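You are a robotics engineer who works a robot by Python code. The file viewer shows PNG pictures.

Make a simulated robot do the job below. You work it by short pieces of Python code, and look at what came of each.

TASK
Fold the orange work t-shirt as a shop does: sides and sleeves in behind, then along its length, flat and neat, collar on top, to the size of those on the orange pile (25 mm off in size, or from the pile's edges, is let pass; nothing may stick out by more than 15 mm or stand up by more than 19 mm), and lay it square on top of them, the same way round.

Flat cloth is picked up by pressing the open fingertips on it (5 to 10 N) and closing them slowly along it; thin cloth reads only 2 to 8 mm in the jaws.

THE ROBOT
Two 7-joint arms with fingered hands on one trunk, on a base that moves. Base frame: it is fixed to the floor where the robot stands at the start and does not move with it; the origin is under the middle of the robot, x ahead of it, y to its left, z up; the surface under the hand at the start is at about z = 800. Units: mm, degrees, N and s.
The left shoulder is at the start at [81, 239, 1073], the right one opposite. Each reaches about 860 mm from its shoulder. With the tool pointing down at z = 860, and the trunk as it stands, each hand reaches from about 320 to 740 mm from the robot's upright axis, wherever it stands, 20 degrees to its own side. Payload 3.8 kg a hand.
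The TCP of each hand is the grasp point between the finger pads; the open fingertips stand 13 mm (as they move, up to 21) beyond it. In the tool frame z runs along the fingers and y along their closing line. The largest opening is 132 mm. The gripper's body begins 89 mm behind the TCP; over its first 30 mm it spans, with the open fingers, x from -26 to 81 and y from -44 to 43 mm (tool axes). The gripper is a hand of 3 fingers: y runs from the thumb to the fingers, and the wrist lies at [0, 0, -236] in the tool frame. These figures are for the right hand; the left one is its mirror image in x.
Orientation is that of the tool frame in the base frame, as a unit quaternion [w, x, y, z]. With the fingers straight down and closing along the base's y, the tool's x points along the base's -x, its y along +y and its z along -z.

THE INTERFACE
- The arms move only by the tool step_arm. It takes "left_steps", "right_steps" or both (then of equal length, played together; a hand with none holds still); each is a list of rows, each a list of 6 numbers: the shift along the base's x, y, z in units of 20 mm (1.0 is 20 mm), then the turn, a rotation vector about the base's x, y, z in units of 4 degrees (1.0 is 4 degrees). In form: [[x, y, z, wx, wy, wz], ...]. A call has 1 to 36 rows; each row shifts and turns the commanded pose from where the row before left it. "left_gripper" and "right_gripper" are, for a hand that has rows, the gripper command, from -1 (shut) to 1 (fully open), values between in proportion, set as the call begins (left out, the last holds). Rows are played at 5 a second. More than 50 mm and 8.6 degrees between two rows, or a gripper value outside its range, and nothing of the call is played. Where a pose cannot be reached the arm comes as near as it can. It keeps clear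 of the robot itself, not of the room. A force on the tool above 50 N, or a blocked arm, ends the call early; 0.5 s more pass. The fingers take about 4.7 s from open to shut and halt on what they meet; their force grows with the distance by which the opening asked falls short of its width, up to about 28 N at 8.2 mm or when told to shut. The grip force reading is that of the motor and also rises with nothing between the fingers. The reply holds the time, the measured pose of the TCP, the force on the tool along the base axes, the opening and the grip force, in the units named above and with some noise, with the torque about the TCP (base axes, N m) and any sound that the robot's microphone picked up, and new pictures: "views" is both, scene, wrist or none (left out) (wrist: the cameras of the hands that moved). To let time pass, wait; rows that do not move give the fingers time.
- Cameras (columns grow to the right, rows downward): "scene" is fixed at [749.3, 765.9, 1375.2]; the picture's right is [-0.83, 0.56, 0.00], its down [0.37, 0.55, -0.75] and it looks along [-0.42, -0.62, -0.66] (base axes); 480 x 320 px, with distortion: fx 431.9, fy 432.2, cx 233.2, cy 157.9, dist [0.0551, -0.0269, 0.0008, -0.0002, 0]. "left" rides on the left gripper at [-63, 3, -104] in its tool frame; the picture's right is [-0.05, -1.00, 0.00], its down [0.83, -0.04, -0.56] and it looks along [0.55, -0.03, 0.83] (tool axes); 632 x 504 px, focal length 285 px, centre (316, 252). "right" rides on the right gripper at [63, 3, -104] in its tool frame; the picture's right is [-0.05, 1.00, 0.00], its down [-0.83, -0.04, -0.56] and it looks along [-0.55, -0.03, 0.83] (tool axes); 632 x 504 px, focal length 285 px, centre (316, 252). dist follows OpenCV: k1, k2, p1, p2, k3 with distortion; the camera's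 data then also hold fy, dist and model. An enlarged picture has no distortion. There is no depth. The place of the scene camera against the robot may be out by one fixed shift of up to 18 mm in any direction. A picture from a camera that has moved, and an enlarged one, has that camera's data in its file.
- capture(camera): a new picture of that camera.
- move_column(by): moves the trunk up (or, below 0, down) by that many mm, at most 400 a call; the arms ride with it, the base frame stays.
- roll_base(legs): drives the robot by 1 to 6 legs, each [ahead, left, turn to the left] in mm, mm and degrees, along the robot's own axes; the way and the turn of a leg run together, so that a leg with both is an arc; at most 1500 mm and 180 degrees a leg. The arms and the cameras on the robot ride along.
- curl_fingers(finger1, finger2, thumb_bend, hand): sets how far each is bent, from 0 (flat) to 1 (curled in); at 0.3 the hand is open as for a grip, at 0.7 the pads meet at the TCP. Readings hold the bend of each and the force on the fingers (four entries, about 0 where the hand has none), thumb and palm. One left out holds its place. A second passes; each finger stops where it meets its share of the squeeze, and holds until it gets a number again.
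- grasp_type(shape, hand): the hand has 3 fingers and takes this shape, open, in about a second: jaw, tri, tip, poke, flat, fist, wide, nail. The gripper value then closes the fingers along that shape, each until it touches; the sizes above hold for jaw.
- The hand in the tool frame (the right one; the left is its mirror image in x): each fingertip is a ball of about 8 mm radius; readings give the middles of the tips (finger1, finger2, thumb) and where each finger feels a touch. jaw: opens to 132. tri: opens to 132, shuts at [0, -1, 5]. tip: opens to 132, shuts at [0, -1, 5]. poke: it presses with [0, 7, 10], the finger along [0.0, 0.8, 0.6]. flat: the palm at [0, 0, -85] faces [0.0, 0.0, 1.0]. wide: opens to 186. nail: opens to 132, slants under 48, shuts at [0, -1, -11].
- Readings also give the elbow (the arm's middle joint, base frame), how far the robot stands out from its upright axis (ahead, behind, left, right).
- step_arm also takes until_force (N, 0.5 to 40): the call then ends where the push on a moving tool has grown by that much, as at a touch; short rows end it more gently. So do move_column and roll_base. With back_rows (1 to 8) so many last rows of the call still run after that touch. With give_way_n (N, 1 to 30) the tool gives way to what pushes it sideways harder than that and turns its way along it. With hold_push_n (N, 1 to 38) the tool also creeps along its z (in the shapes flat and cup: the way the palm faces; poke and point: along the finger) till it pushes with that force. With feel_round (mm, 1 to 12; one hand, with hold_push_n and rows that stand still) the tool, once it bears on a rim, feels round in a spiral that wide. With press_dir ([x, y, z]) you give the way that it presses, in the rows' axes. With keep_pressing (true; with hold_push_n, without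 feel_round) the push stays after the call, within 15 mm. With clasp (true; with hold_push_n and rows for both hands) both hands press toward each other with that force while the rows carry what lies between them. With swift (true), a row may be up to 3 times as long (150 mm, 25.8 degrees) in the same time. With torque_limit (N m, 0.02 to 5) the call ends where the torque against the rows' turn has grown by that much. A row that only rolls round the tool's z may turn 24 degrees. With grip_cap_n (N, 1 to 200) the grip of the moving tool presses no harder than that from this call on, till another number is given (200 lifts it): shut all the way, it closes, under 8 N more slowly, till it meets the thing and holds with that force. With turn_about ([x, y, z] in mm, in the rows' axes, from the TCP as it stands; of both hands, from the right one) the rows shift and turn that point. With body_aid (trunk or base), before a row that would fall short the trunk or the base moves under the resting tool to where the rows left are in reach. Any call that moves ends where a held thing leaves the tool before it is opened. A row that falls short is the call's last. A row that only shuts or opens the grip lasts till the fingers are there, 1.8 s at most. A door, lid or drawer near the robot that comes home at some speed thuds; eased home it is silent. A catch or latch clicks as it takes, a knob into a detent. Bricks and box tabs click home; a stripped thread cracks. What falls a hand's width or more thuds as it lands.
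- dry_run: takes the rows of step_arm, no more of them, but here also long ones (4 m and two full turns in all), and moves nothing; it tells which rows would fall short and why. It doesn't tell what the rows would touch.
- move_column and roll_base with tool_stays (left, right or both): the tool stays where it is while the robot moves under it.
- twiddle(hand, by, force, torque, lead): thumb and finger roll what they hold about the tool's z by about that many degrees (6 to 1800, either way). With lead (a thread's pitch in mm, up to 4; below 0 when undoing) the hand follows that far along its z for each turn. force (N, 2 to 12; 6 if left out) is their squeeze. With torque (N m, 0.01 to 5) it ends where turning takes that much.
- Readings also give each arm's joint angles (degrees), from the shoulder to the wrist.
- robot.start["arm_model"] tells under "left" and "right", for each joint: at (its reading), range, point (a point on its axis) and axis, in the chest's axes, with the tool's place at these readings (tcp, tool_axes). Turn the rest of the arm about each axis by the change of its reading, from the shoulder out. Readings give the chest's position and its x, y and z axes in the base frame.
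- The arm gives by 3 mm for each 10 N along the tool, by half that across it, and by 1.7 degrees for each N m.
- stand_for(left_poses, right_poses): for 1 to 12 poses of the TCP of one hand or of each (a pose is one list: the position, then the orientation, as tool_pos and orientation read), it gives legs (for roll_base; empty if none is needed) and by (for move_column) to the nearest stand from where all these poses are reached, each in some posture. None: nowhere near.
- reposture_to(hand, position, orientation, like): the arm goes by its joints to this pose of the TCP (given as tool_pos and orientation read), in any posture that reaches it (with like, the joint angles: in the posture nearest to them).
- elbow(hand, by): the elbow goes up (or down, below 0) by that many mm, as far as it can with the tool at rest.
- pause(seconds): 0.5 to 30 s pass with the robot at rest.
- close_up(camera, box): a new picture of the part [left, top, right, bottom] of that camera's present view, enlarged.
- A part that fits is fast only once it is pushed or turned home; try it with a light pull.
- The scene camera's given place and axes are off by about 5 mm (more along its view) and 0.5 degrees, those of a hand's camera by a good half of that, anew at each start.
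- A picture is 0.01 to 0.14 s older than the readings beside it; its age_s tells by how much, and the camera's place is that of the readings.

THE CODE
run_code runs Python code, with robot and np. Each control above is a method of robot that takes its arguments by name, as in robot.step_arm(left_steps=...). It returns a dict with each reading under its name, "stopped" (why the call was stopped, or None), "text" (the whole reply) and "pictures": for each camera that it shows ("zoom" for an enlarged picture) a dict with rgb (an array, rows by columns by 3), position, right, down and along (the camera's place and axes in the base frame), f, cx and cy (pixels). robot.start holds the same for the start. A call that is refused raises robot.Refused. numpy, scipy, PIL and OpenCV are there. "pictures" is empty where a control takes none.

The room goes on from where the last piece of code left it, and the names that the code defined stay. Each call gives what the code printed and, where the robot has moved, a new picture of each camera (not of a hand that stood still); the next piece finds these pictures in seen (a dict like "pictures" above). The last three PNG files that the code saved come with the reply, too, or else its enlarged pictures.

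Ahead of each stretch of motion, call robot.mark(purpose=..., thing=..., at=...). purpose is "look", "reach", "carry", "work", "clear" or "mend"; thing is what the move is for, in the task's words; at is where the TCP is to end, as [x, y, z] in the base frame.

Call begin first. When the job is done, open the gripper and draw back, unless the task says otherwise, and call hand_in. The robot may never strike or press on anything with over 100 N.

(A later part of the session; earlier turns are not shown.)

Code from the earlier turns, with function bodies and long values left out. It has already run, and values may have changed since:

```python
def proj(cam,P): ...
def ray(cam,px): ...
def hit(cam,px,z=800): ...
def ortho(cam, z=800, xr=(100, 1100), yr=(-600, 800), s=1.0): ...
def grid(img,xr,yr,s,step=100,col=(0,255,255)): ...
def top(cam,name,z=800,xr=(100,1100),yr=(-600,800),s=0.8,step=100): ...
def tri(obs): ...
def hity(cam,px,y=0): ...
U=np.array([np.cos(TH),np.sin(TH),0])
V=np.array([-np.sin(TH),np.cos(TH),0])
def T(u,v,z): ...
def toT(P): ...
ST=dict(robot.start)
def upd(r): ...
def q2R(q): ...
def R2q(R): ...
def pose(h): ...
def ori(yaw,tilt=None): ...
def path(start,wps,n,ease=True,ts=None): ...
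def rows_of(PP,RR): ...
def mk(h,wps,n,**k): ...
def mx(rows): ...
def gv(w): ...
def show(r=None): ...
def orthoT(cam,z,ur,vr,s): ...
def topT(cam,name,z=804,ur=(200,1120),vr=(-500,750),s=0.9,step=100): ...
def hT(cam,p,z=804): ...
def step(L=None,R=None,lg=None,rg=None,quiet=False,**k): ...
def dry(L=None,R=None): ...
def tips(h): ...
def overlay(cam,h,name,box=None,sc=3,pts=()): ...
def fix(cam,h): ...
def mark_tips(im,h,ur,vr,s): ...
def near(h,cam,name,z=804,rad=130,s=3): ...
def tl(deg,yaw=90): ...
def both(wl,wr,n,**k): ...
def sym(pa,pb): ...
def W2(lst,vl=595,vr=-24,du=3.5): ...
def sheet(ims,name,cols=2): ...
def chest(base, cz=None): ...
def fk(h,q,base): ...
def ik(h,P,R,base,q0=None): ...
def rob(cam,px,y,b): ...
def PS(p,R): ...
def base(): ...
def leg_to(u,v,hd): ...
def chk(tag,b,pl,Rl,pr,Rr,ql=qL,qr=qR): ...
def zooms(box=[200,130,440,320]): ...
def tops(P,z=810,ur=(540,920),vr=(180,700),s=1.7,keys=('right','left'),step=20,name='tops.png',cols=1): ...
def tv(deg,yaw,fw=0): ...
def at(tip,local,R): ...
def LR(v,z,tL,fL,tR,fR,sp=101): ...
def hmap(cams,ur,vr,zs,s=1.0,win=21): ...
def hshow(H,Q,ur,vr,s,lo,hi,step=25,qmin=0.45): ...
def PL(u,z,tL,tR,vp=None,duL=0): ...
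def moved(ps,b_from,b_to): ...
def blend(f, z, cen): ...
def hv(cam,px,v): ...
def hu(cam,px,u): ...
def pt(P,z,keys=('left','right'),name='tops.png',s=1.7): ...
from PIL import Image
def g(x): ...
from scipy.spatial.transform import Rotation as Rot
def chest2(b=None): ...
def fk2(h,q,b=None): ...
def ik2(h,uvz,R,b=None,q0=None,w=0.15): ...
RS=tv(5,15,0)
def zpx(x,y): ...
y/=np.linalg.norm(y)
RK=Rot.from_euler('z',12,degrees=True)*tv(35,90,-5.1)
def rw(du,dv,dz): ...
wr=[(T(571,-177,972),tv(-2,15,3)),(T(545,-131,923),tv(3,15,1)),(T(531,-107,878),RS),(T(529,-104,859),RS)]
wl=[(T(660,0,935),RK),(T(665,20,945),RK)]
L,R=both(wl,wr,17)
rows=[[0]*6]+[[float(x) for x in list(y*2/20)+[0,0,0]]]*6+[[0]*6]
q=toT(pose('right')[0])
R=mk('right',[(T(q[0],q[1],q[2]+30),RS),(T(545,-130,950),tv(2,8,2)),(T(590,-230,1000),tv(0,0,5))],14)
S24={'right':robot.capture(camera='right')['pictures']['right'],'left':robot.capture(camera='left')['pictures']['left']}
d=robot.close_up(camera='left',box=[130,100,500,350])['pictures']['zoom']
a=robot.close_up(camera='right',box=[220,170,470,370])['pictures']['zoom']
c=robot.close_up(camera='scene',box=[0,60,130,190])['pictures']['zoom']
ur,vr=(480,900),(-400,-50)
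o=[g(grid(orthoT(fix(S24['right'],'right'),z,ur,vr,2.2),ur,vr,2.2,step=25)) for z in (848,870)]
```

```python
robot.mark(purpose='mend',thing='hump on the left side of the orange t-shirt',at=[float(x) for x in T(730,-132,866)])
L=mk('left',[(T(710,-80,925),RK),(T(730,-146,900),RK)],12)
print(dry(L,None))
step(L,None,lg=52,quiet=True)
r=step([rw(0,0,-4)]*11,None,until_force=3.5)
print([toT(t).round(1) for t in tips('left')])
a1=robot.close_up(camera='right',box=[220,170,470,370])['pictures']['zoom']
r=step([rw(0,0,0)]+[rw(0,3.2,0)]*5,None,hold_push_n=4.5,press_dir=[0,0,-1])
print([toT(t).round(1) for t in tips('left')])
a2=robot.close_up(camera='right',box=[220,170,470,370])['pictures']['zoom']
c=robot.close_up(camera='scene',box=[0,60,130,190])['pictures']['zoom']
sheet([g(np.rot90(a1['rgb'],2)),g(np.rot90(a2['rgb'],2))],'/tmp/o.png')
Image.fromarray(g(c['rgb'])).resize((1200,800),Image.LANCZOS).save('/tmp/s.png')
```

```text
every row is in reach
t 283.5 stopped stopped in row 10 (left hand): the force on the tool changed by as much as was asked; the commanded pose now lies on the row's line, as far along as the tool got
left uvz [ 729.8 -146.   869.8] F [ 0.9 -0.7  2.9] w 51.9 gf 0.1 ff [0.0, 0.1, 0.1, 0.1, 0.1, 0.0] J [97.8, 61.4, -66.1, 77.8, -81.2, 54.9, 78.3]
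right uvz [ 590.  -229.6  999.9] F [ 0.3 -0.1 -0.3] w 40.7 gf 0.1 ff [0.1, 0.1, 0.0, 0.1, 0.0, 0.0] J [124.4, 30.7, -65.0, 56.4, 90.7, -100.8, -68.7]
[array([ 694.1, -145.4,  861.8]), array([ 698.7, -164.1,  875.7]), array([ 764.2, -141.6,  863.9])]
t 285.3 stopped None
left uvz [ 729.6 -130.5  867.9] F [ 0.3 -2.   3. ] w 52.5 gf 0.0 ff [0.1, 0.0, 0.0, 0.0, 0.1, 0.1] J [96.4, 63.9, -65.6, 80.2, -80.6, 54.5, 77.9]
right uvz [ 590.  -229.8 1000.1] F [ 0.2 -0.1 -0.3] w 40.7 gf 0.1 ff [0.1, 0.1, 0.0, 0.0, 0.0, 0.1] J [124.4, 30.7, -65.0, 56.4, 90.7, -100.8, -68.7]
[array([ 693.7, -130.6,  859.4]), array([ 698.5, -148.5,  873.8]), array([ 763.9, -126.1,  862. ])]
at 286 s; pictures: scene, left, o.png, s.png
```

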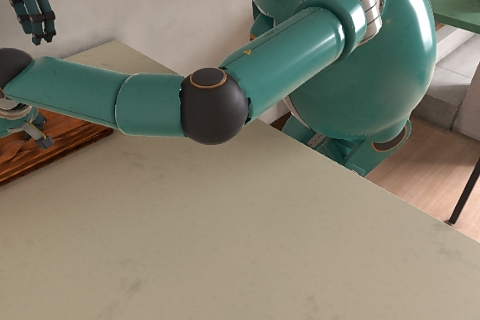

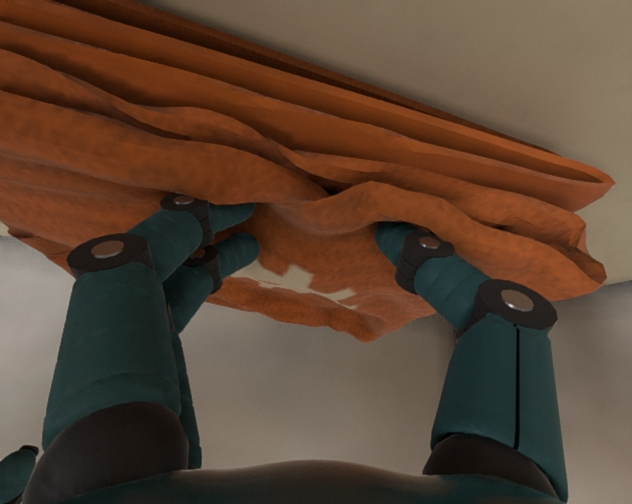

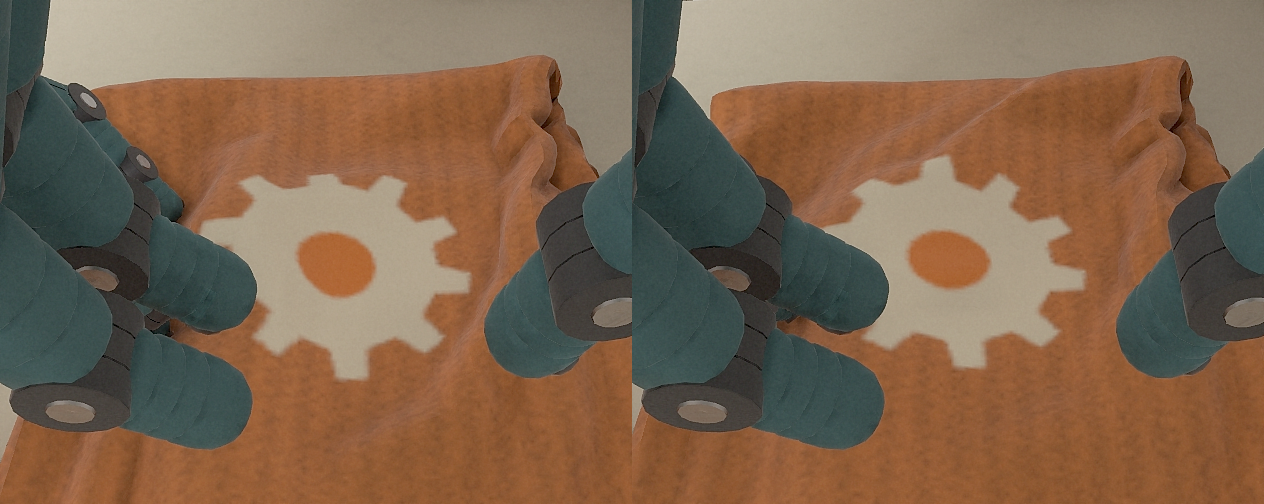

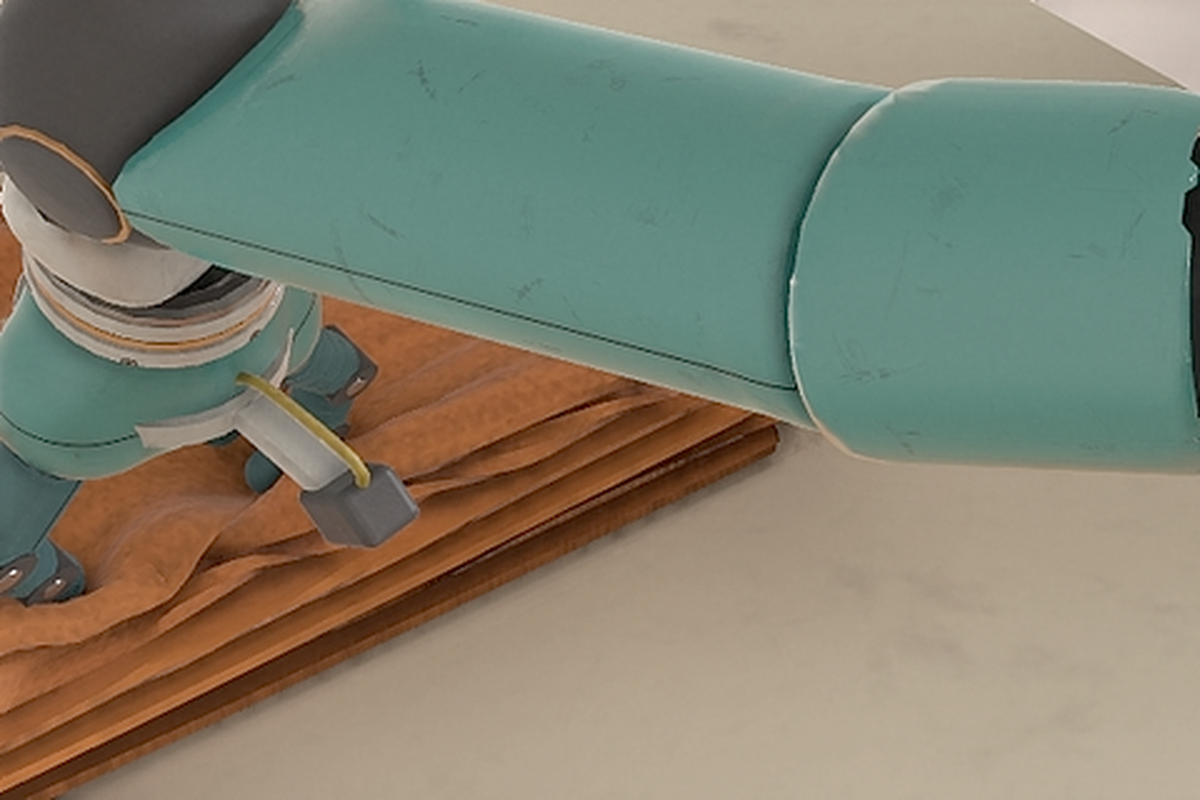

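```python
robot.mark(purpose='clear',thing='orange t-shirt',at=[float(x) for x in T(700,-100,945)])
L=mk('left',[(T(729,-130,895),RK),(T(700,-100,945),RK)],9)
step(L,None,lg=75)
a2=robot.close_up(camera='right',box=[220,170,470,370])['pictures']['zoom']
l=robot.capture(camera='left')['pictures']['left']
d=robot.close_up(camera='left',box=[60,20,560,320])['pictures']['zoom']
S25={'left':l,'rz':a2,'lz':d,'right':robot.capture(camera='right')['pictures']['right']}
Image.fromarray(g(np.rot90(a2['rgb'],2))).resize((1264,1008),Image.LANCZOS).save('/tmp/zr.png')
Image.fromarray(g(np.rot90(d['rgb'],2))).resize((1264,1008),Image.LANCZOS).save('/tmp/zl.png')
```

```text
t 288.5 stopped None
left uvz [700.5 -99.4 944.1] F [ 0.7 -0.5  1. ] w 74.3 gf 0.0 ff [0.0, 0.0, 0.1, 0.1, 0.1, 0.1] J [101.0, 72.6, -62.8, 91.5, -78.7, 60.9, 85.7]
right uvz [ 590.  -229.6 1000.2] F [ 0.2 -0.  -0.4] w 40.7 gf 0.1 ff [0.0, 0.0, 0.1, 0.0, 0.1, 0.0] J [124.4, 30.7, -65.0, 56.4, 90.7, -100.8, -68.7]
at 288 s; pictures: scene, left, zr.png, zl.png
```

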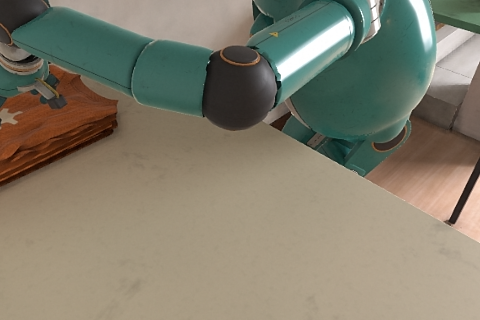

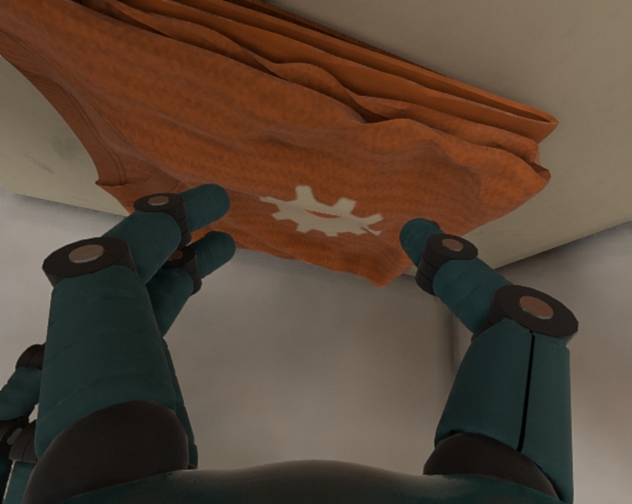

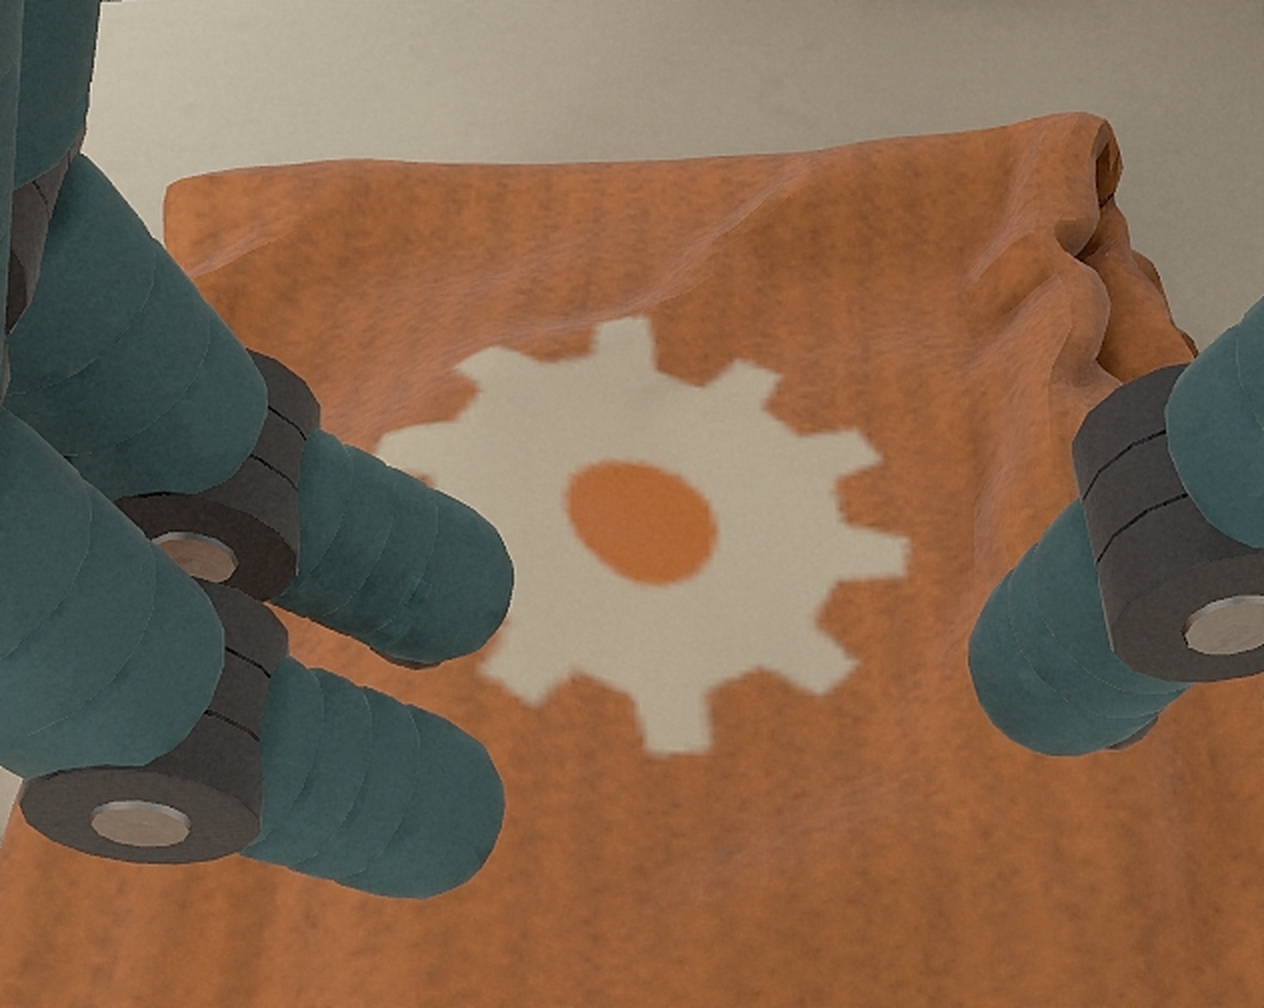

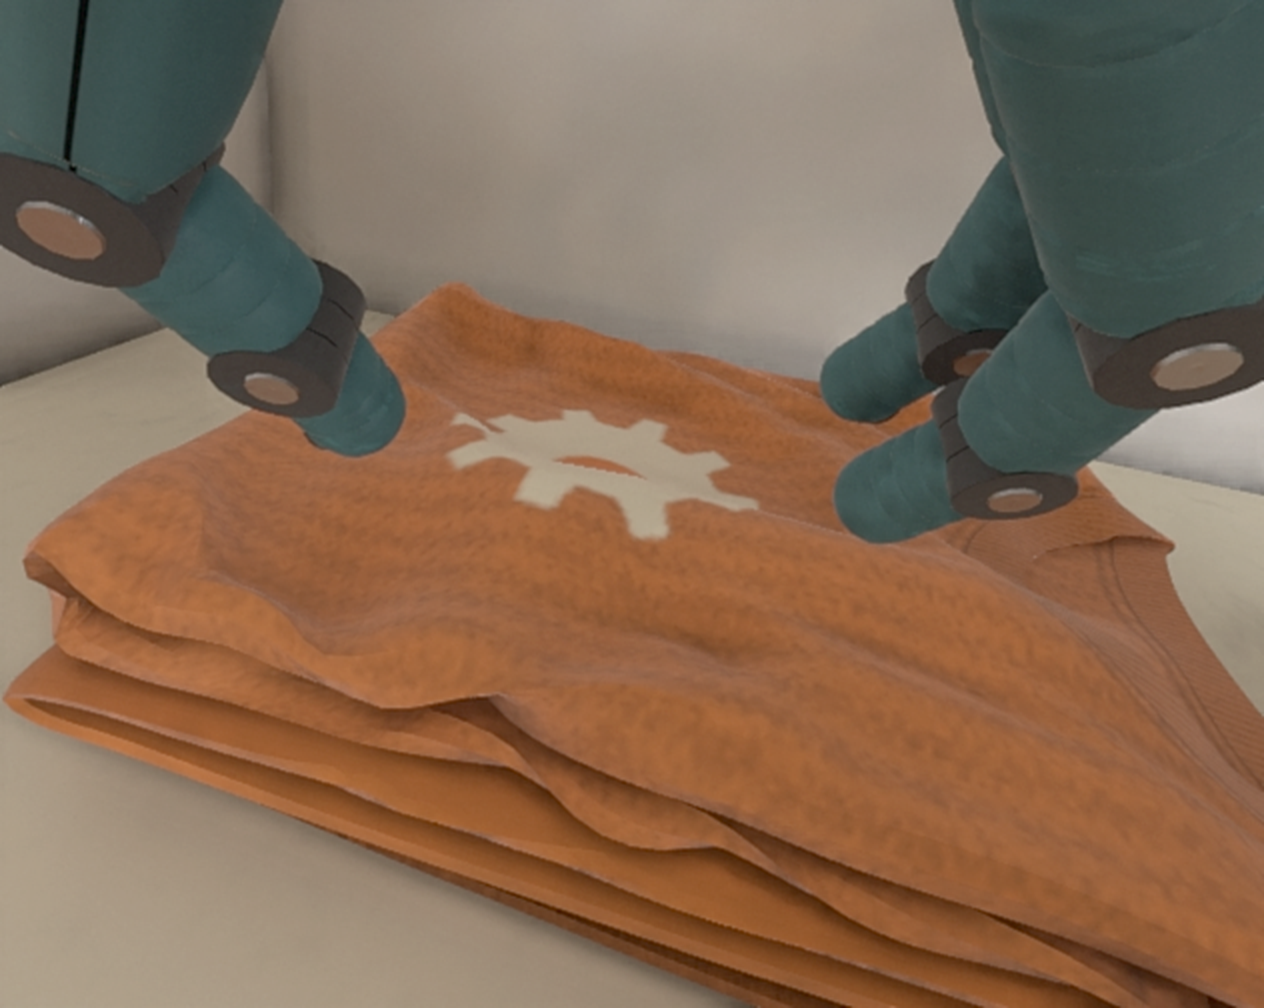

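```python
for nm,Rr_ in [('y0',tv(-3,0,0)),('y0 f',tv(0,0,0)),('y165',tv(-5,165,0)),('y90',tv(10,90,0)),('y120',tv(5,120,0))]:
    print(nm,ik2('left',(540,-345,855),Rr_),ik2('left',(596,-215,992),tv(12,{'y0':0,'y0 f':0,'y165':165,'y90':90,'y120':120}[nm],0)))
for p,Rr_ in [((400,-150,960),tl(5,0)),((400,-250,950),tl(-10,0)),((430,-100,980),tl(0,0)),((590,-320,860),tv(-15,0,5)),((590,-280,860),tv(-15,0,5)),((590,-320,860),tv(-15,90,0)),((590,-320,860),tv(-15,-90,0))]:
    print(p,ik2('right',p,Rr_))
print(base())
```

```text
y0 (30.9, array([124.,  -2., -85.,  11., -80.,  88., -19.]), array([ 401.,  -49., 1092.]), array([ 524., -321., 1091.])) (0.0, array([123.,  42., -70.,  70., -82.,  90.,  -1.]), array([ 561.,  124., 1159.]), array([ 596., -166., 1223.]))
y0 f (22.1, array([124.,  -2., -83.,  11., -80.,  86., -19.]), array([ 404.,  -48., 1091.]), array([ 528., -319., 1091.])) (0.0, array([123.,  42., -70.,  70., -82.,  90.,  -1.]), array([ 561.,  124., 1159.]), array([ 596., -166., 1223.]))
y165 (36.8, array([125.,  -3., -93.,  11., -72.,  88., 146.]), array([ 400.,  -49., 1092.]), array([ 521., -323., 1091.])) (0.0, array([126.,  43., -76.,  70., -77.,  86., 163.]), array([ 558.,  127., 1174.]), array([ 596., -166., 1223.]))
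y90 (0.0, array([120.,   8., -76.,  30., -87.,  79.,  79.]), array([ 457.,  -17., 1091.]), array([ 540., -304., 1088.])) (0.0, array([124.,  42., -72.,  70., -80.,  88.,  89.]), array([ 560.,  125., 1165.]), array([ 596., -166., 1223.]))
y120 (7.4, array([123.,  -1., -82.,  11., -80.,  84., 100.]), array([ 408.,  -46., 1091.]), array([ 536., -316., 1090.])) (0.0, array([125.,  42., -74.,  70., -79.,  88., 118.]), array([ 559.,  126., 1169.]), array([ 596., -166., 1223.]))
(400, -150, 960) (0.0, array([116.,  50., -62., 117.,  99., -97., -28.]), array([ 221., -398., 1139.]), array([ 379., -150., 1195.]))
(400, -250, 950) (0.0, array([ 114.,   55.,  -66.,  100.,  106., -106.,  -49.]), array([ 197., -416., 1133.]), array([ 441., -250., 1183.]))
(430, -100, 980) (0.0, array([ 122.,   38.,  -64.,  103.,  103., -101.,  -28.]), array([ 269., -345., 1155.]), array([ 430., -100., 1216.]))
(590, -320, 860) (0.0, array([108.,  34., -62.,  44.,  94., -90., -90.]), array([ 273., -351., 1069.]), array([ 570., -381., 1087.]))
(590, -280, 860) (0.0, array([107.,  34., -62.,  52.,  94., -88., -82.]), array([ 272., -352., 1065.]), array([ 570., -341., 1087.]))
(590, -320, 860) (29.3, array([ 106.,   35.,  -58.,   51.,   90.,  -93., -171.]), array([ 266., -357., 1062.]), array([ 564., -361., 1091.]))
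(590, -320, 860) (0.0, array([112.,  27., -64.,  28.,  95., -95.,  -7.]), array([ 299., -313., 1080.]), array([ 590., -381., 1088.]))
(np.float64(72.3), np.float64(90.7), -32.2)
at 288 s; pictures: none, as the robot has not moved
```

```python
def aim(tilt,az,yaw):
    # fingers lean by tilt toward the table direction az (deg from +u, left positive)
    d=np.array(U)*np.cos(np.radians(az))+np.array(V)*np.sin(np.radians(az))
    ax=np.cross([0,0,-1],d)
    return Rot.from_rotvec(ax*np.radians(tilt))*tv(0,yaw,0)
for b in [(70,50,-38),(72,60,-36),(65,55,-40)]:
    print(b)
    print(' L pinch',ik2('left',(540,-345,855),tv(-5,165,0),b,q0=[120,20,-80,50,-85,85,150]),ik2('left',(540,-345,855),tv(-4,0,0),b))
    print(' L up',ik2('left',(596,-215,992),tv(12,165,0),b,q0=[120,40,-80,70,-85,85,160]))
    print(' R wait',ik2('right',(430,-100,980),tl(0,0),b),' R stroke',ik2('right',(590,-320,860),tv(-15,0,5),b))
    print(' L far',ik2('left',(845,-335,870),aim(42,-42,45),b))
print(ST['stands out'])
```

```text
(70, 50, -38)
 L pinch (0.0, array([120.,  16., -82.,  35., -83.,  93., 158.]), array([ 475.,  -74., 1099.]), array([ 540., -366., 1090.])) (0.0, array([119.,  17., -79.,  38., -86.,  93.,  -5.]), array([ 483.,  -68., 1096.]), array([ 540., -361., 1091.]))
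 L up (0.0, array([122.,  60., -74.,  87., -77.,  87., 169.]), array([ 590.,  129., 1172.]), array([ 596., -166., 1223.]))
 R wait (0.0, array([ 126.,   25.,  -64.,   95.,  102., -100.,  -28.]), array([ 267., -344., 1158.]), array([ 430., -100., 1216.]))  R stroke (0.0, array([112.,  21., -63.,  35.,  93., -89., -91.]), array([ 273., -346., 1074.]), array([ 570., -381., 1087.]))
 L far (0.0, array([ 110.,   35.,  -82.,   34., -101.,   45.,   24.]), array([ 556.,   14., 1074.]), array([ 727., -229., 1046.]))
(72, 60, -36)
 L pinch (2.2, array([122.,   2., -83.,  11., -83.,  94., 146.]), array([ 414.,  -91., 1091.]), array([ 539., -363., 1091.])) (0.1, array([121.,   5., -77.,  18., -88.,  93., -16.]), array([ 431.,  -83., 1092.]), array([ 540., -361., 1091.]))
 L up (0.0, array([123.,  54., -74.,  83., -78.,  87., 168.]), array([ 583.,  128., 1172.]), array([ 596., -166., 1223.]))
 R wait (0.0, array([ 125.,   29.,  -64.,   98.,  102., -100.,  -27.]), array([ 271., -346., 1157.]), array([ 430., -100., 1216.]))  R stroke (0.0, array([110.,  26., -62.,  41.,  94., -89., -89.]), array([ 272., -356., 1071.]), array([ 570., -381., 1087.]))
 L far (1.4, array([112.,  21., -79.,  12., -93.,  44.,   8.]), array([ 513.,  -20., 1066.]), array([ 726., -228., 1045.]))
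(65, 55, -40)
 L pinch (0.0, array([119.,  18., -82.,  37., -83.,  93., 159.]), array([ 479.,  -73., 1100.]), array([ 540., -366., 1090.])) (0.0, array([118.,  20., -79.,  40., -86.,  93.,  -5.]), array([ 486.,  -67., 1096.]), array([ 540., -362., 1091.]))
 L up (0.0, array([122.,  62., -74.,  88., -77.,  87., 169.]), array([ 590.,  129., 1172.]), array([ 596., -166., 1223.]))
 R wait (0.0, array([ 126.,   23.,  -64.,   92.,  101., -100.,  -31.]), array([ 255., -335., 1157.]), array([ 430., -100., 1216.]))  R stroke (0.9, array([ 118.,    9.,  -64.,   11.,   95.,  -89., -103.]), array([ 286., -283., 1088.]), array([ 568., -381., 1087.]))
 L far (0.0, array([ 110.,   38.,  -82.,   35., -102.,   45.,   24.]), array([ 558.,   16., 1074.]), array([ 727., -229., 1046.]))
[690.0, 280.0, 530.0, 310.0]
at 288 s; pictures: none, as the robot has not moved
```

```python
RP=tv(-6,-5,0)
for b in [None,(50,95,-32)]:
    print(b)
    print(' R pinch',ik2('right',(541,-345,855),RP,b),' pre',ik2('right',(541,-345,915),RP,b))
    print(' R up',ik2('right',(596,-205,992),tv(5,-5,5),b))
    for yaw in (0,90,-10):
        print(' L stroke',yaw,ik2('left',(585,-325,862),aim(50,-12,yaw),b),ik2('left',(585,-290,862),aim(50,-12,yaw),b)[0])
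    print(' L wait',ik2('left',(540,-60,950),aim(35,-40,30),b), ik2('left',(470,-200,920),aim(50,-12,0),b))
```

```text
None
 R pinch (0.0, array([107.,  42., -66.,  60.,  91., -93., -76.]), array([ 243., -384., 1074.]), array([ 541., -370., 1090.]))  pre (0.0, array([112.,  43., -65.,  59.,  93., -98., -76.]), array([ 246., -381., 1105.]), array([ 541., -370., 1150.]))
 R up (0.0, array([ 126.,   27.,  -67.,   57.,   88., -101.,  -59.]), array([ 304., -289., 1157.]), array([ 575., -184., 1227.]))
 L stroke 0 (0.0, array([ 127.,   10., -104.,   64., -119.,   78.,   33.]), array([ 459.,  -13., 1122.]), array([ 408., -287., 1014.])) 0.0
 L stroke 90 (0.0, array([ 121.,   12.,  -94.,   64., -129.,   84.,  119.]), array([ 471.,   -6., 1094.]), array([ 408., -287., 1014.])) 0.0
 L stroke -10 (0.0, array([ 128.,   10., -105.,   64., -118.,   78.,   23.]), array([ 458.,  -14., 1124.]), array([ 408., -287., 1014.])) 0.0
 L wait (0.0, array([ 115.,   70.,  -72.,  137., -112.,   85.,   68.]), array([ 584.,  287., 1154.]), array([ 436.,   27., 1144.])) (0.0, array([ 137.,   23.,  -98.,  109., -113.,   98.,   57.]), array([ 484.,   29., 1199.]), array([ 293., -162., 1072.]))
(50, 95, -32)
 R pinch (0.0, array([109.,  38., -67.,  50.,  90., -93., -81.]), array([ 242., -358., 1077.]), array([ 541., -370., 1090.]))  pre (0.0, array([114.,  38., -65.,  48.,  92., -98., -81.]), array([ 245., -354., 1108.]), array([ 541., -370., 1150.]))
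 R up (0.0, array([ 127.,   22.,  -68.,   46.,   87., -100.,  -66.]), array([ 294., -259., 1159.]), array([ 575., -184., 1227.]))
 L stroke 0 (0.0, array([ 126.,   10., -104.,   59., -119.,   76.,   29.]), array([ 438.,   -8., 1115.]), array([ 408., -287., 1014.])) 0.0
 L stroke 90 (0.0, array([ 121.,   11.,  -94.,   59., -129.,   81.,  116.]), array([ 4.480e+02, -1.000e+00,  1.091e+03]), array([ 408., -287., 1014.])) 0.0
 L stroke -10 (0.0, array([ 127.,   10., -105.,   59., -118.,   75.,   19.]), array([ 437.,   -8., 1117.]), array([ 408., -287., 1014.])) 0.0
 L wait (0.0, array([ 114.,   71.,  -72.,  134., -113.,   82.,   63.]), array([ 561.,  299., 1152.]), array([ 436.,   27., 1144.])) (0.0, array([ 136.,   24.,  -99.,  107., -115.,   96.,   54.]), array([ 471.,   43., 1197.]), array([ 293., -162., 1072.]))
at 288 s; pictures: none, as the robot has not moved
```

```python
RW=aim(35,-35,35)
robot.mark(purpose='mend',thing='right shoulder of the orange t-shirt',at=[float(x) for x in T(541,-346,905)])
wl=[(T(640,-60,965),aim(35,-60,75)),(T(560,-70,960),RW)]
wr=[(T(560,-310,965),tv(-3,-3,2)),(T(541,-346,905),RP)]
L,R=both(wl,wr,14)
print(mx(L),mx(R),dry(L,R))
step(L,R,lg=10,rg=38)
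print(toT(ST['right_elbow']),toT(ST['left_elbow']))
a=robot.close_up(camera='right',box=[200,70,420,290])['pictures']['zoom']
ur,vr=(480,660),(-410,-260)
o=[g(grid(orthoT(fix(a,'right'),z,ur,vr,4),ur,vr,4,step=20)) for z in (838,850)]
sheet(o,'/tmp/o.png')
```

```text
(np.float64(13.9), np.float64(7.4)) (np.float64(14.3), np.float64(0.9)) every row is in reach
t 291.7 stopped None
left uvz [559.9 -70.2 960.7] F [ 0.6 -0.3  0.6] w 9.2 gf 0.1 ff [0.1, 0.1, 0.0, 0.0, 0.0, 0.1] J [117.0, 68.5, -72.3, 132.0, -110.8, 86.4, 68.9]
right uvz [ 540.9 -345.9  905. ] F [ 0.1 -0.  -0.3] w 39.5 gf 0.1 ff [0.0, 0.1, 0.0, 0.1, 0.0, 0.0] J [111.1, 43.1, -64.8, 59.1, 92.6, -97.3, -76.4]
[ 245.41037773 -382.12112805 1099.1       ] [ 584.28641154  274.19593231 1159.1       ]
at 292 s; pictures: scene, right, left, o.png
```

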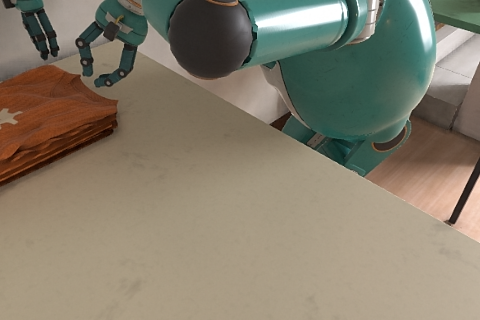

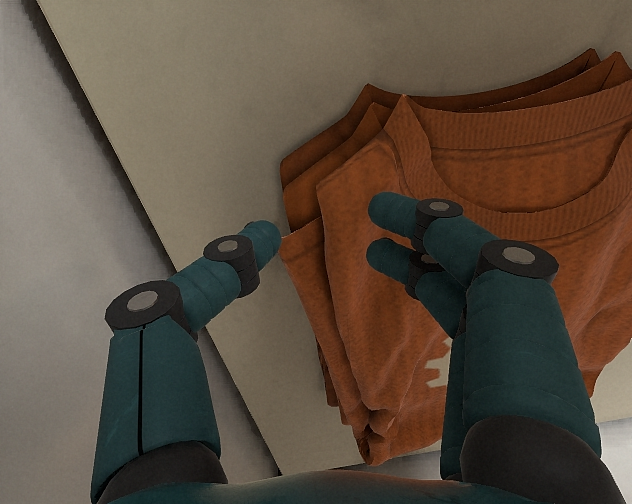

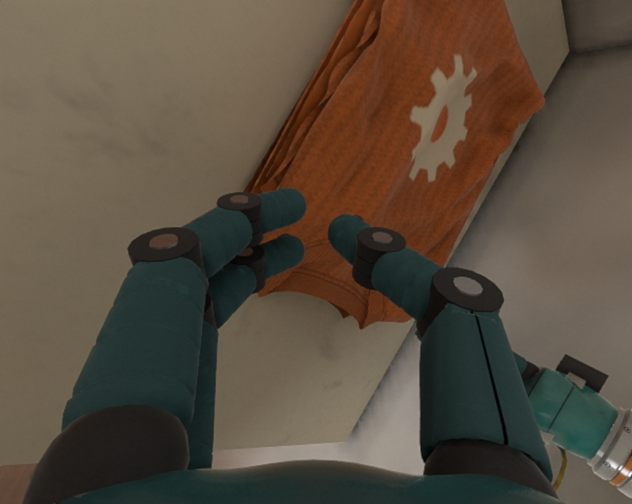

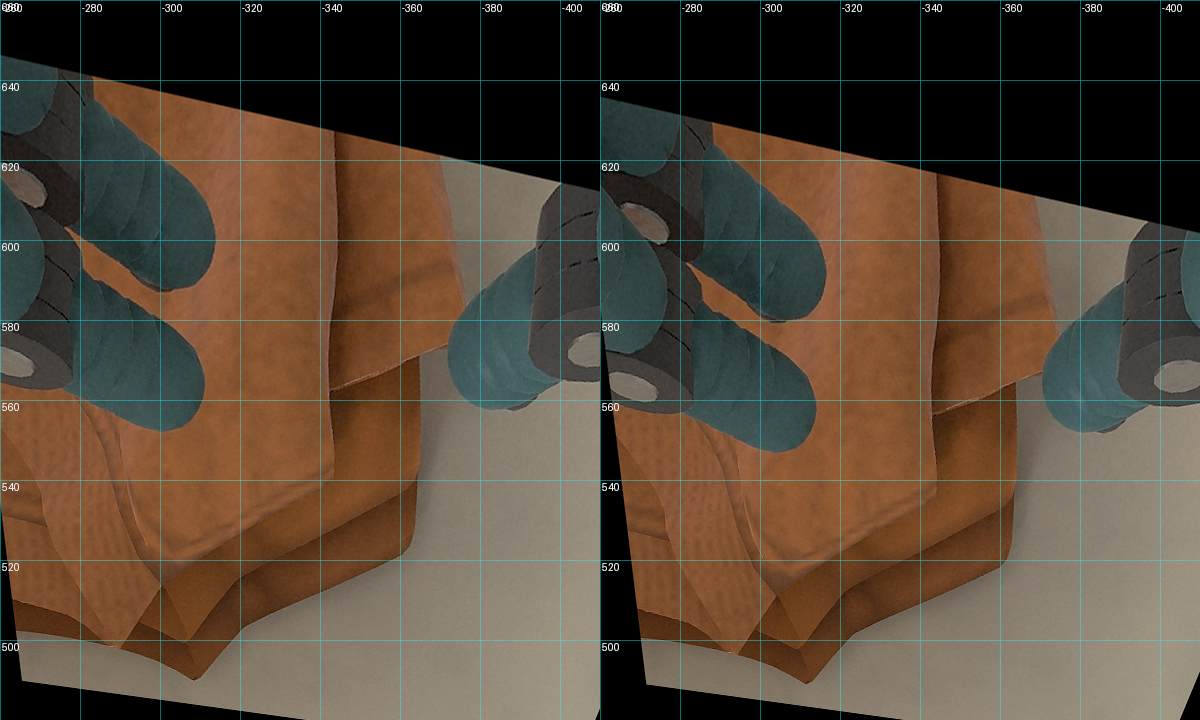

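```python
robot.mark(purpose='mend',thing='right shoulder of the orange t-shirt',at=[float(x) for x in T(541,-330,856)])
step(None,mk('right',[(T(540,-346,874),RP)],5),quiet=True)
r=step(None,[rw(0,0,-3)]*10,until_force=2.5)
print([toT(t).round(1) for t in tips('right')])
y=RP.apply([0,1,0]); y[2]=0; y/=np.linalg.norm(y)
rows=[[0]*6]+[[float(x) for x in list(y*2.2/20)+[0,0,0]]]*7+[[0]*6]*3
r=step(None,rows,rg=0,hold_push_n=3)
print([toT(t).round(1) for t in tips('right')])
q=toT(pose('right')[0])
r=step(None,mk('right',[(T(q[0]+2,q[1]+8,q[2]+35),RP)],6))
a=robot.close_up(camera='right',box=[200,110,420,330])['pictures']['zoom']
d=robot.close_up(camera='left',box=[330,250,470,380])['pictures']['zoom']
sheet([g(np.rot90(a['rgb'],2)),g(np.rot90(d['rgb'],2))],'/tmp/o.png')
```

```text
t 295.1 stopped stopped in row 8 (right hand): the force on the tool changed by as much as was asked; the commanded pose now lies on the row's line, as far along as the tool got
left uvz [559.5 -69.6 960.3] F [ 0.6 -0.3  0.5] w 9.2 gf 0.1 ff [0.0, 0.1, 0.0, 0.0, 0.0, 0.1] J [116.9, 68.5, -72.3, 132.1, -110.8, 86.4, 68.9]
right uvz [ 540.9 -345.9  858.2] F [0.  0.  2.2] w 38.9 gf 0.1 ff [0.1, 0.0, 0.1, 0.1, 0.0, 0.1] J [106.5, 42.4, -65.0, 60.1, 90.3, -93.3, -76.1]
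[array([ 531.6, -318.1,  856. ]), array([ 555.2, -319.7,  856.2]), array([ 538.6, -372.8,  852.2])]
t 299.5 stopped None
left uvz [559.6 -69.8 960.4] F [ 0.8 -0.2  0.6] w 9.2 gf 0.2 ff [0.0, 0.0, 0.1, 0.0, 0.0, 0.0] J [116.9, 68.5, -72.3, 132.1, -110.8, 86.4, 68.9]
right uvz [ 541.9 -332.   858.2] F [-0.6 -1.5  2.6] w 0.0 gf 27.8 ff [0.0, 0.1, 0.0, 0.0, 0.1, 0.0] J [106.5, 41.8, -64.8, 62.0, 90.0, -93.4, -73.6]
[array([ 530.6, -323. ,  852.3]), array([ 554.5, -320.2,  855.9]), array([ 541.2, -337.5,  853.8])]
t 301.2 stopped None
left uvz [559.8 -69.8 960.4] F [ 0.8 -0.3  0.5] w 9.2 gf 0.1 ff [0.1, 0.0, 0.0, 0.0, 0.0, 0.0] J [116.9, 68.5, -72.3, 132.1, -110.8, 86.4, 68.9]
right uvz [ 544.4 -322.7  893.1] F [ 0.3  0.1 -0.3] w 0.0 gf 28.3 ff [0.1, 0.0, 0.1, 0.1, 0.1, 0.1] J [109.5, 41.5, -63.5, 61.9, 91.0, -96.8, -72.8]
at 301 s; pictures: scene, right, o.png
```

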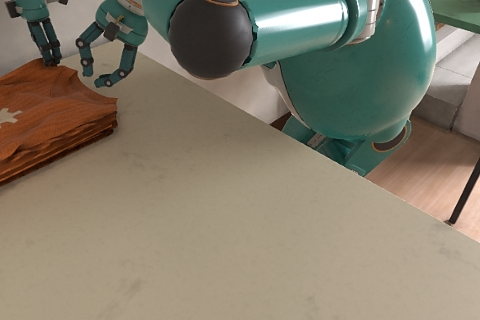

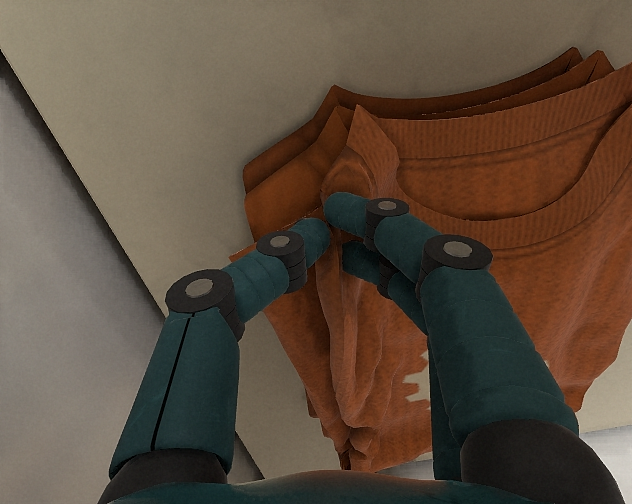

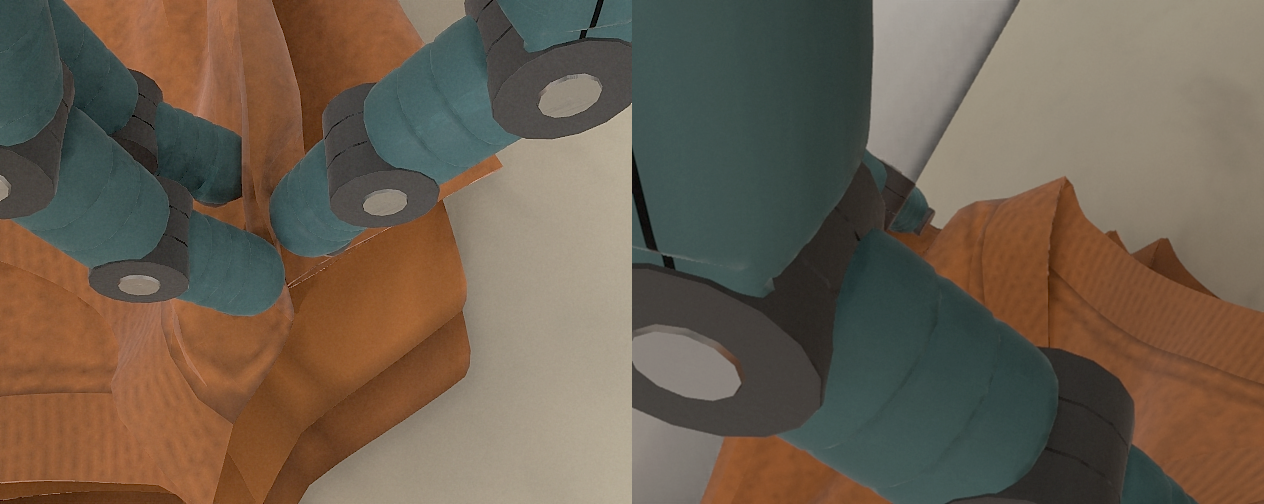

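```python
RP2=tv(6,-5,4)
robot.mark(purpose='mend',thing='right shoulder of the orange t-shirt',at=[float(x) for x in T(595,-222,978)])
R=mk('right',[(T(556,-302,922),tv(-3,-5,1)),(T(576,-262,962),tv(2,-5,2)),(T(595,-222,978),RP2)],13)
r=step(None,R); print(toT(ST['right_elbow']))
S26={'right':robot.capture(camera='right')['pictures']['right']}
a=robot.close_up(camera='right',box=[90,20,350,260])['pictures']['zoom']; S26['rz']=a
ur,vr=(480,760),(-400,-150)
o=g(grid(orthoT(fix(a,'right'),846,ur,vr,3.4),ur,vr,3.4,step=20))
Image.fromarray(o).save('/tmp/o.png')
Image.fromarray(g(np.rot90(a['rgb'],2))).resize((1264,1008),Image.LANCZOS).save('/tmp/zr.png')
```

```text
t 304.4 stopped None
left uvz [559.8 -69.8 960.4] F [ 0.6 -0.4  0.6] w 9.2 gf 0.1 ff [0.1, 0.0, 0.0, 0.0, 0.0, 0.0] J [117.0, 68.5, -72.3, 132.1, -110.8, 86.4, 68.9]
right uvz [ 594.8 -222.2  977.7] F [-0.1 -0.2 -0.6] w 0.0 gf 28.8 ff [0.1, 0.1, 0.1, 0.1, 0.0, 0.0] J [124.1, 27.4, -67.3, 56.8, 86.0, -101.1, -61.1]
[ 303.18599539 -295.48858218 1148.        ]
at 305 s; pictures: scene, right, o.png, zr.png
```

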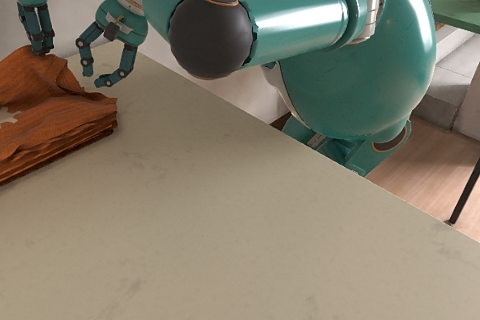

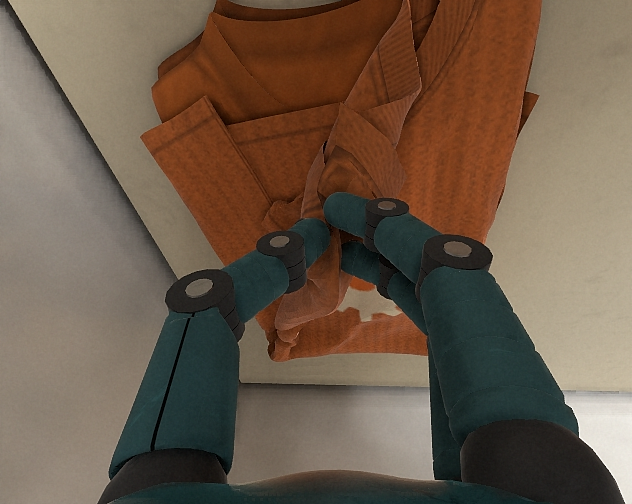

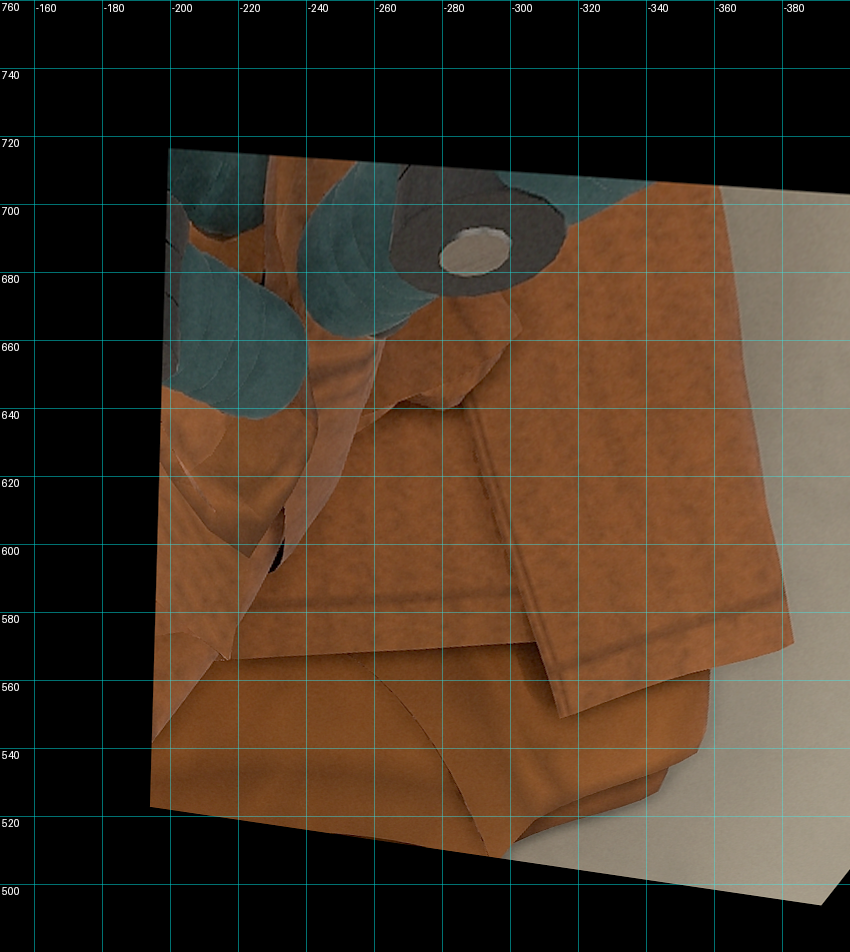

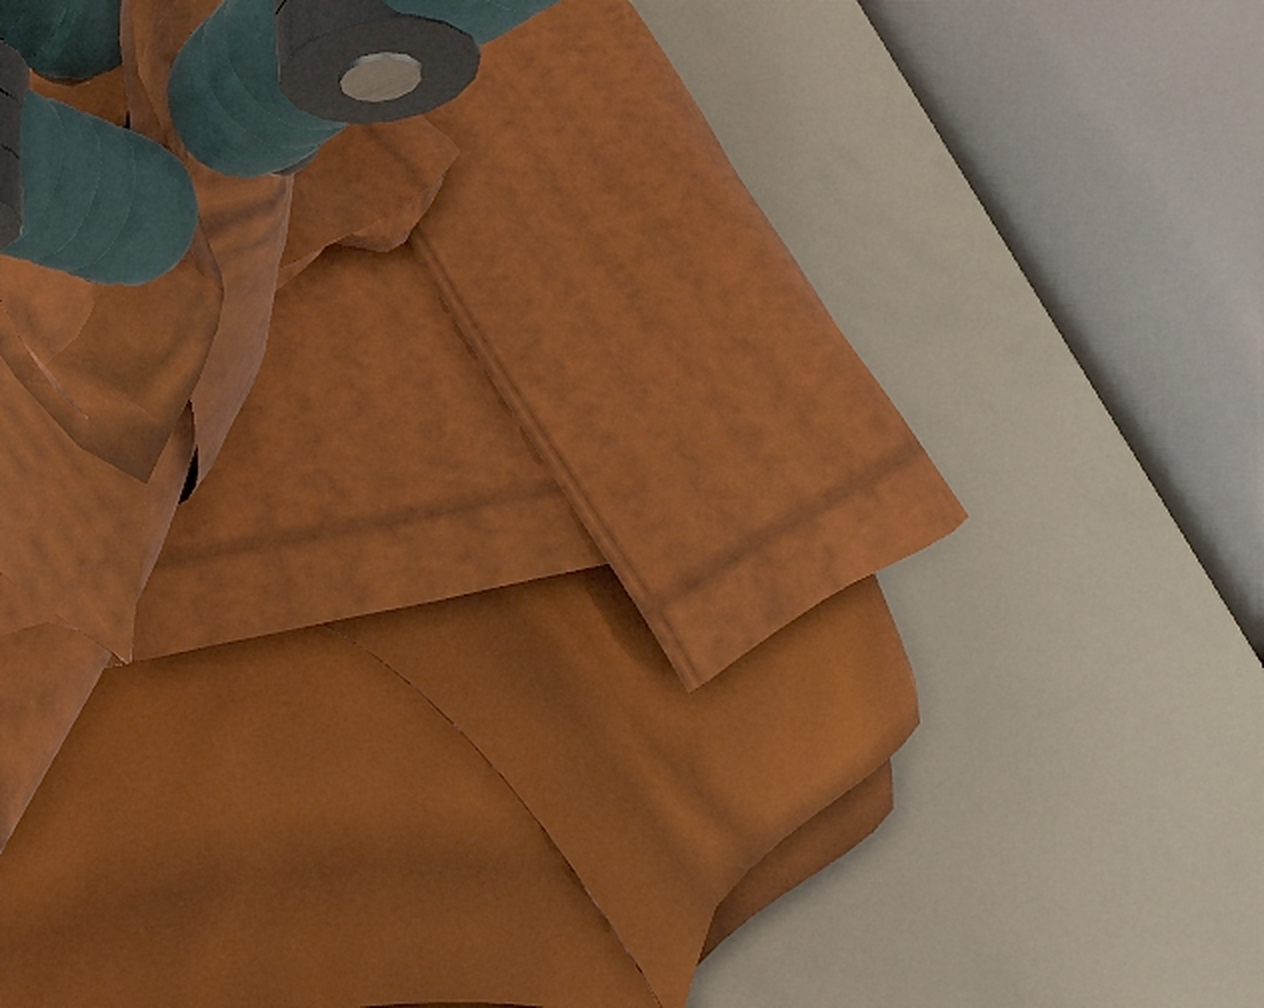

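```python
RQ=aim(48,-20,-20)
loc=np.array(ST['left_fingertips'],float)
off=[toT(RQ.apply(x)).round(1) for x in loc]; print(off)
low=min(range(3),key=lambda i:off[i][2]); 
tgt=np.array([561,-327,872])-off[low]; print(low,tgt)
wl=[(T(485,-125,935),aim(45,-60,-10)),(T(468,-240,905),aim(52,-55,-40)),(T(505,-310,895),aim(52,-35,-32)),(T(*tgt),RQ)]
L=mk('left',wl,24); print(mx(L),dry(L,None))
for p,Rr_ in wl:
    print(toT(p).round(), ik2('left',toT(p),Rr_), 'cam',toT(p+Rr_.apply([-63,3,-104])).round())
print(toT(S26['right']['position']), [toT(x).round() for x in fk2('right',ST['right_joint angles'])[2]])
```

```text
[array([16.5,  8.2,  5.8]), array([  0.4,  12.4, -12.4]), array([ -1.4, -14. ,  -2.4])]
1 [ 560.6 -339.4  884.4]
(np.float64(27.2), np.float64(5.6)) every row is in reach
[ 485. -125.  935.] (0.0, array([ 115.,   64.,  -79.,  141., -130.,   74.,   45.]), array([ 589.,  250., 1141.]), array([ 401.,   20., 1102.])) cam [ 505.  -60. 1036.]
[ 468. -240.  905.] (0.0, array([ 125.,   40.,  -95.,  123., -143.,   74.,   29.]), array([ 558.,  113., 1153.]), array([ 361.,  -87., 1051.])) cam [ 458. -192. 1016.]
[ 505. -310.  895.] (0.0, array([ 128.,   23.,  -97.,   96., -132.,   79.,   23.]), array([ 504.,   31., 1149.]), array([ 352., -203., 1041.])) cam [ 473. -280. 1008.]
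[ 561. -339.  884.] (0.0, array([ 126.,   14.,  -95.,   70., -124.,   80.,   14.]), array([ 474.,   -2., 1122.]), array([ 396., -279., 1043.])) cam [ 529. -325. 1001.]
[ 525.24253183 -202.9332224  1076.4       ] [array([  28.,  -83., 1071.]), array([  20., -149., 1091.]), array([ 101., -200., 1107.]), array([ 303., -295., 1148.]), array([ 400., -282., 1169.]), array([ 579., -198., 1212.]), array([ 582., -203., 1158.])]
at 305 s; pictures: scene
```

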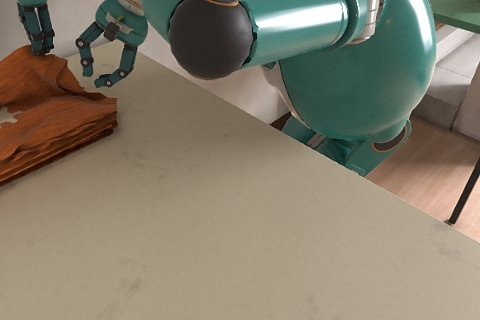

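```python
RQ=aim(57,-20,-20)
off=[toT(RQ.apply(x)).round(1) for x in loc]; print(off)
tgt=np.array([561,-327,868])-off[1]
wl=[(T(485,-125,935),aim(46,-60,-10)),(T(468,-240,905),aim(55,-55,-40)),(T(505,-310,893),aim(58,-35,-32)),(T(*tgt),RQ)]
L=mk('left',wl,25); print(mx(L),dry(L,None))
robot.mark(purpose='mend',thing='lower right flap of the orange t-shirt',at=[float(x) for x in T(*tgt)])
r=step(L,None); print([toT(t).round(1) for t in tips('left')])
a=robot.close_up(camera='right',box=[90,20,350,260])['pictures']['zoom']
Image.fromarray(g(np.rot90(a['rgb'],2))).resize((1264,1008),Image.LANCZOS).save('/tmp/zr.png')
```

```text
[array([15.5,  8.6,  7.7]), array([  2.3,  11.7, -12.8]), array([ -1.1, -14.1,  -1.9])]
(np.float64(24.8), np.float64(5.5)) every row is in reach
t 310.7 stopped None
left uvz [ 558.7 -338.7  880.8] F [ 0.8 -0.7  0.4] w 9.2 gf 0.0 ff [0.1, 0.0, 0.0, 0.0, 0.0, 0.1] J [121.1, 12.4, -93.5, 73.0, -138.6, 86.3, 18.3]
right uvz [ 594.9 -222.1  977.3] F [-0.  -0.1 -0.4] w 0.0 gf 28.2 ff [0.0, 0.1, 0.0, 0.0, 0.1, 0.0] J [124.0, 27.4, -67.2, 56.9, 86.0, -101.1, -61.0]
[array([ 574.2, -330.1,  888.6]), array([ 561.1, -326.9,  868. ]), array([ 557.7, -352.7,  878.9])]
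at 311 s; pictures: scene, left, zr.png
```

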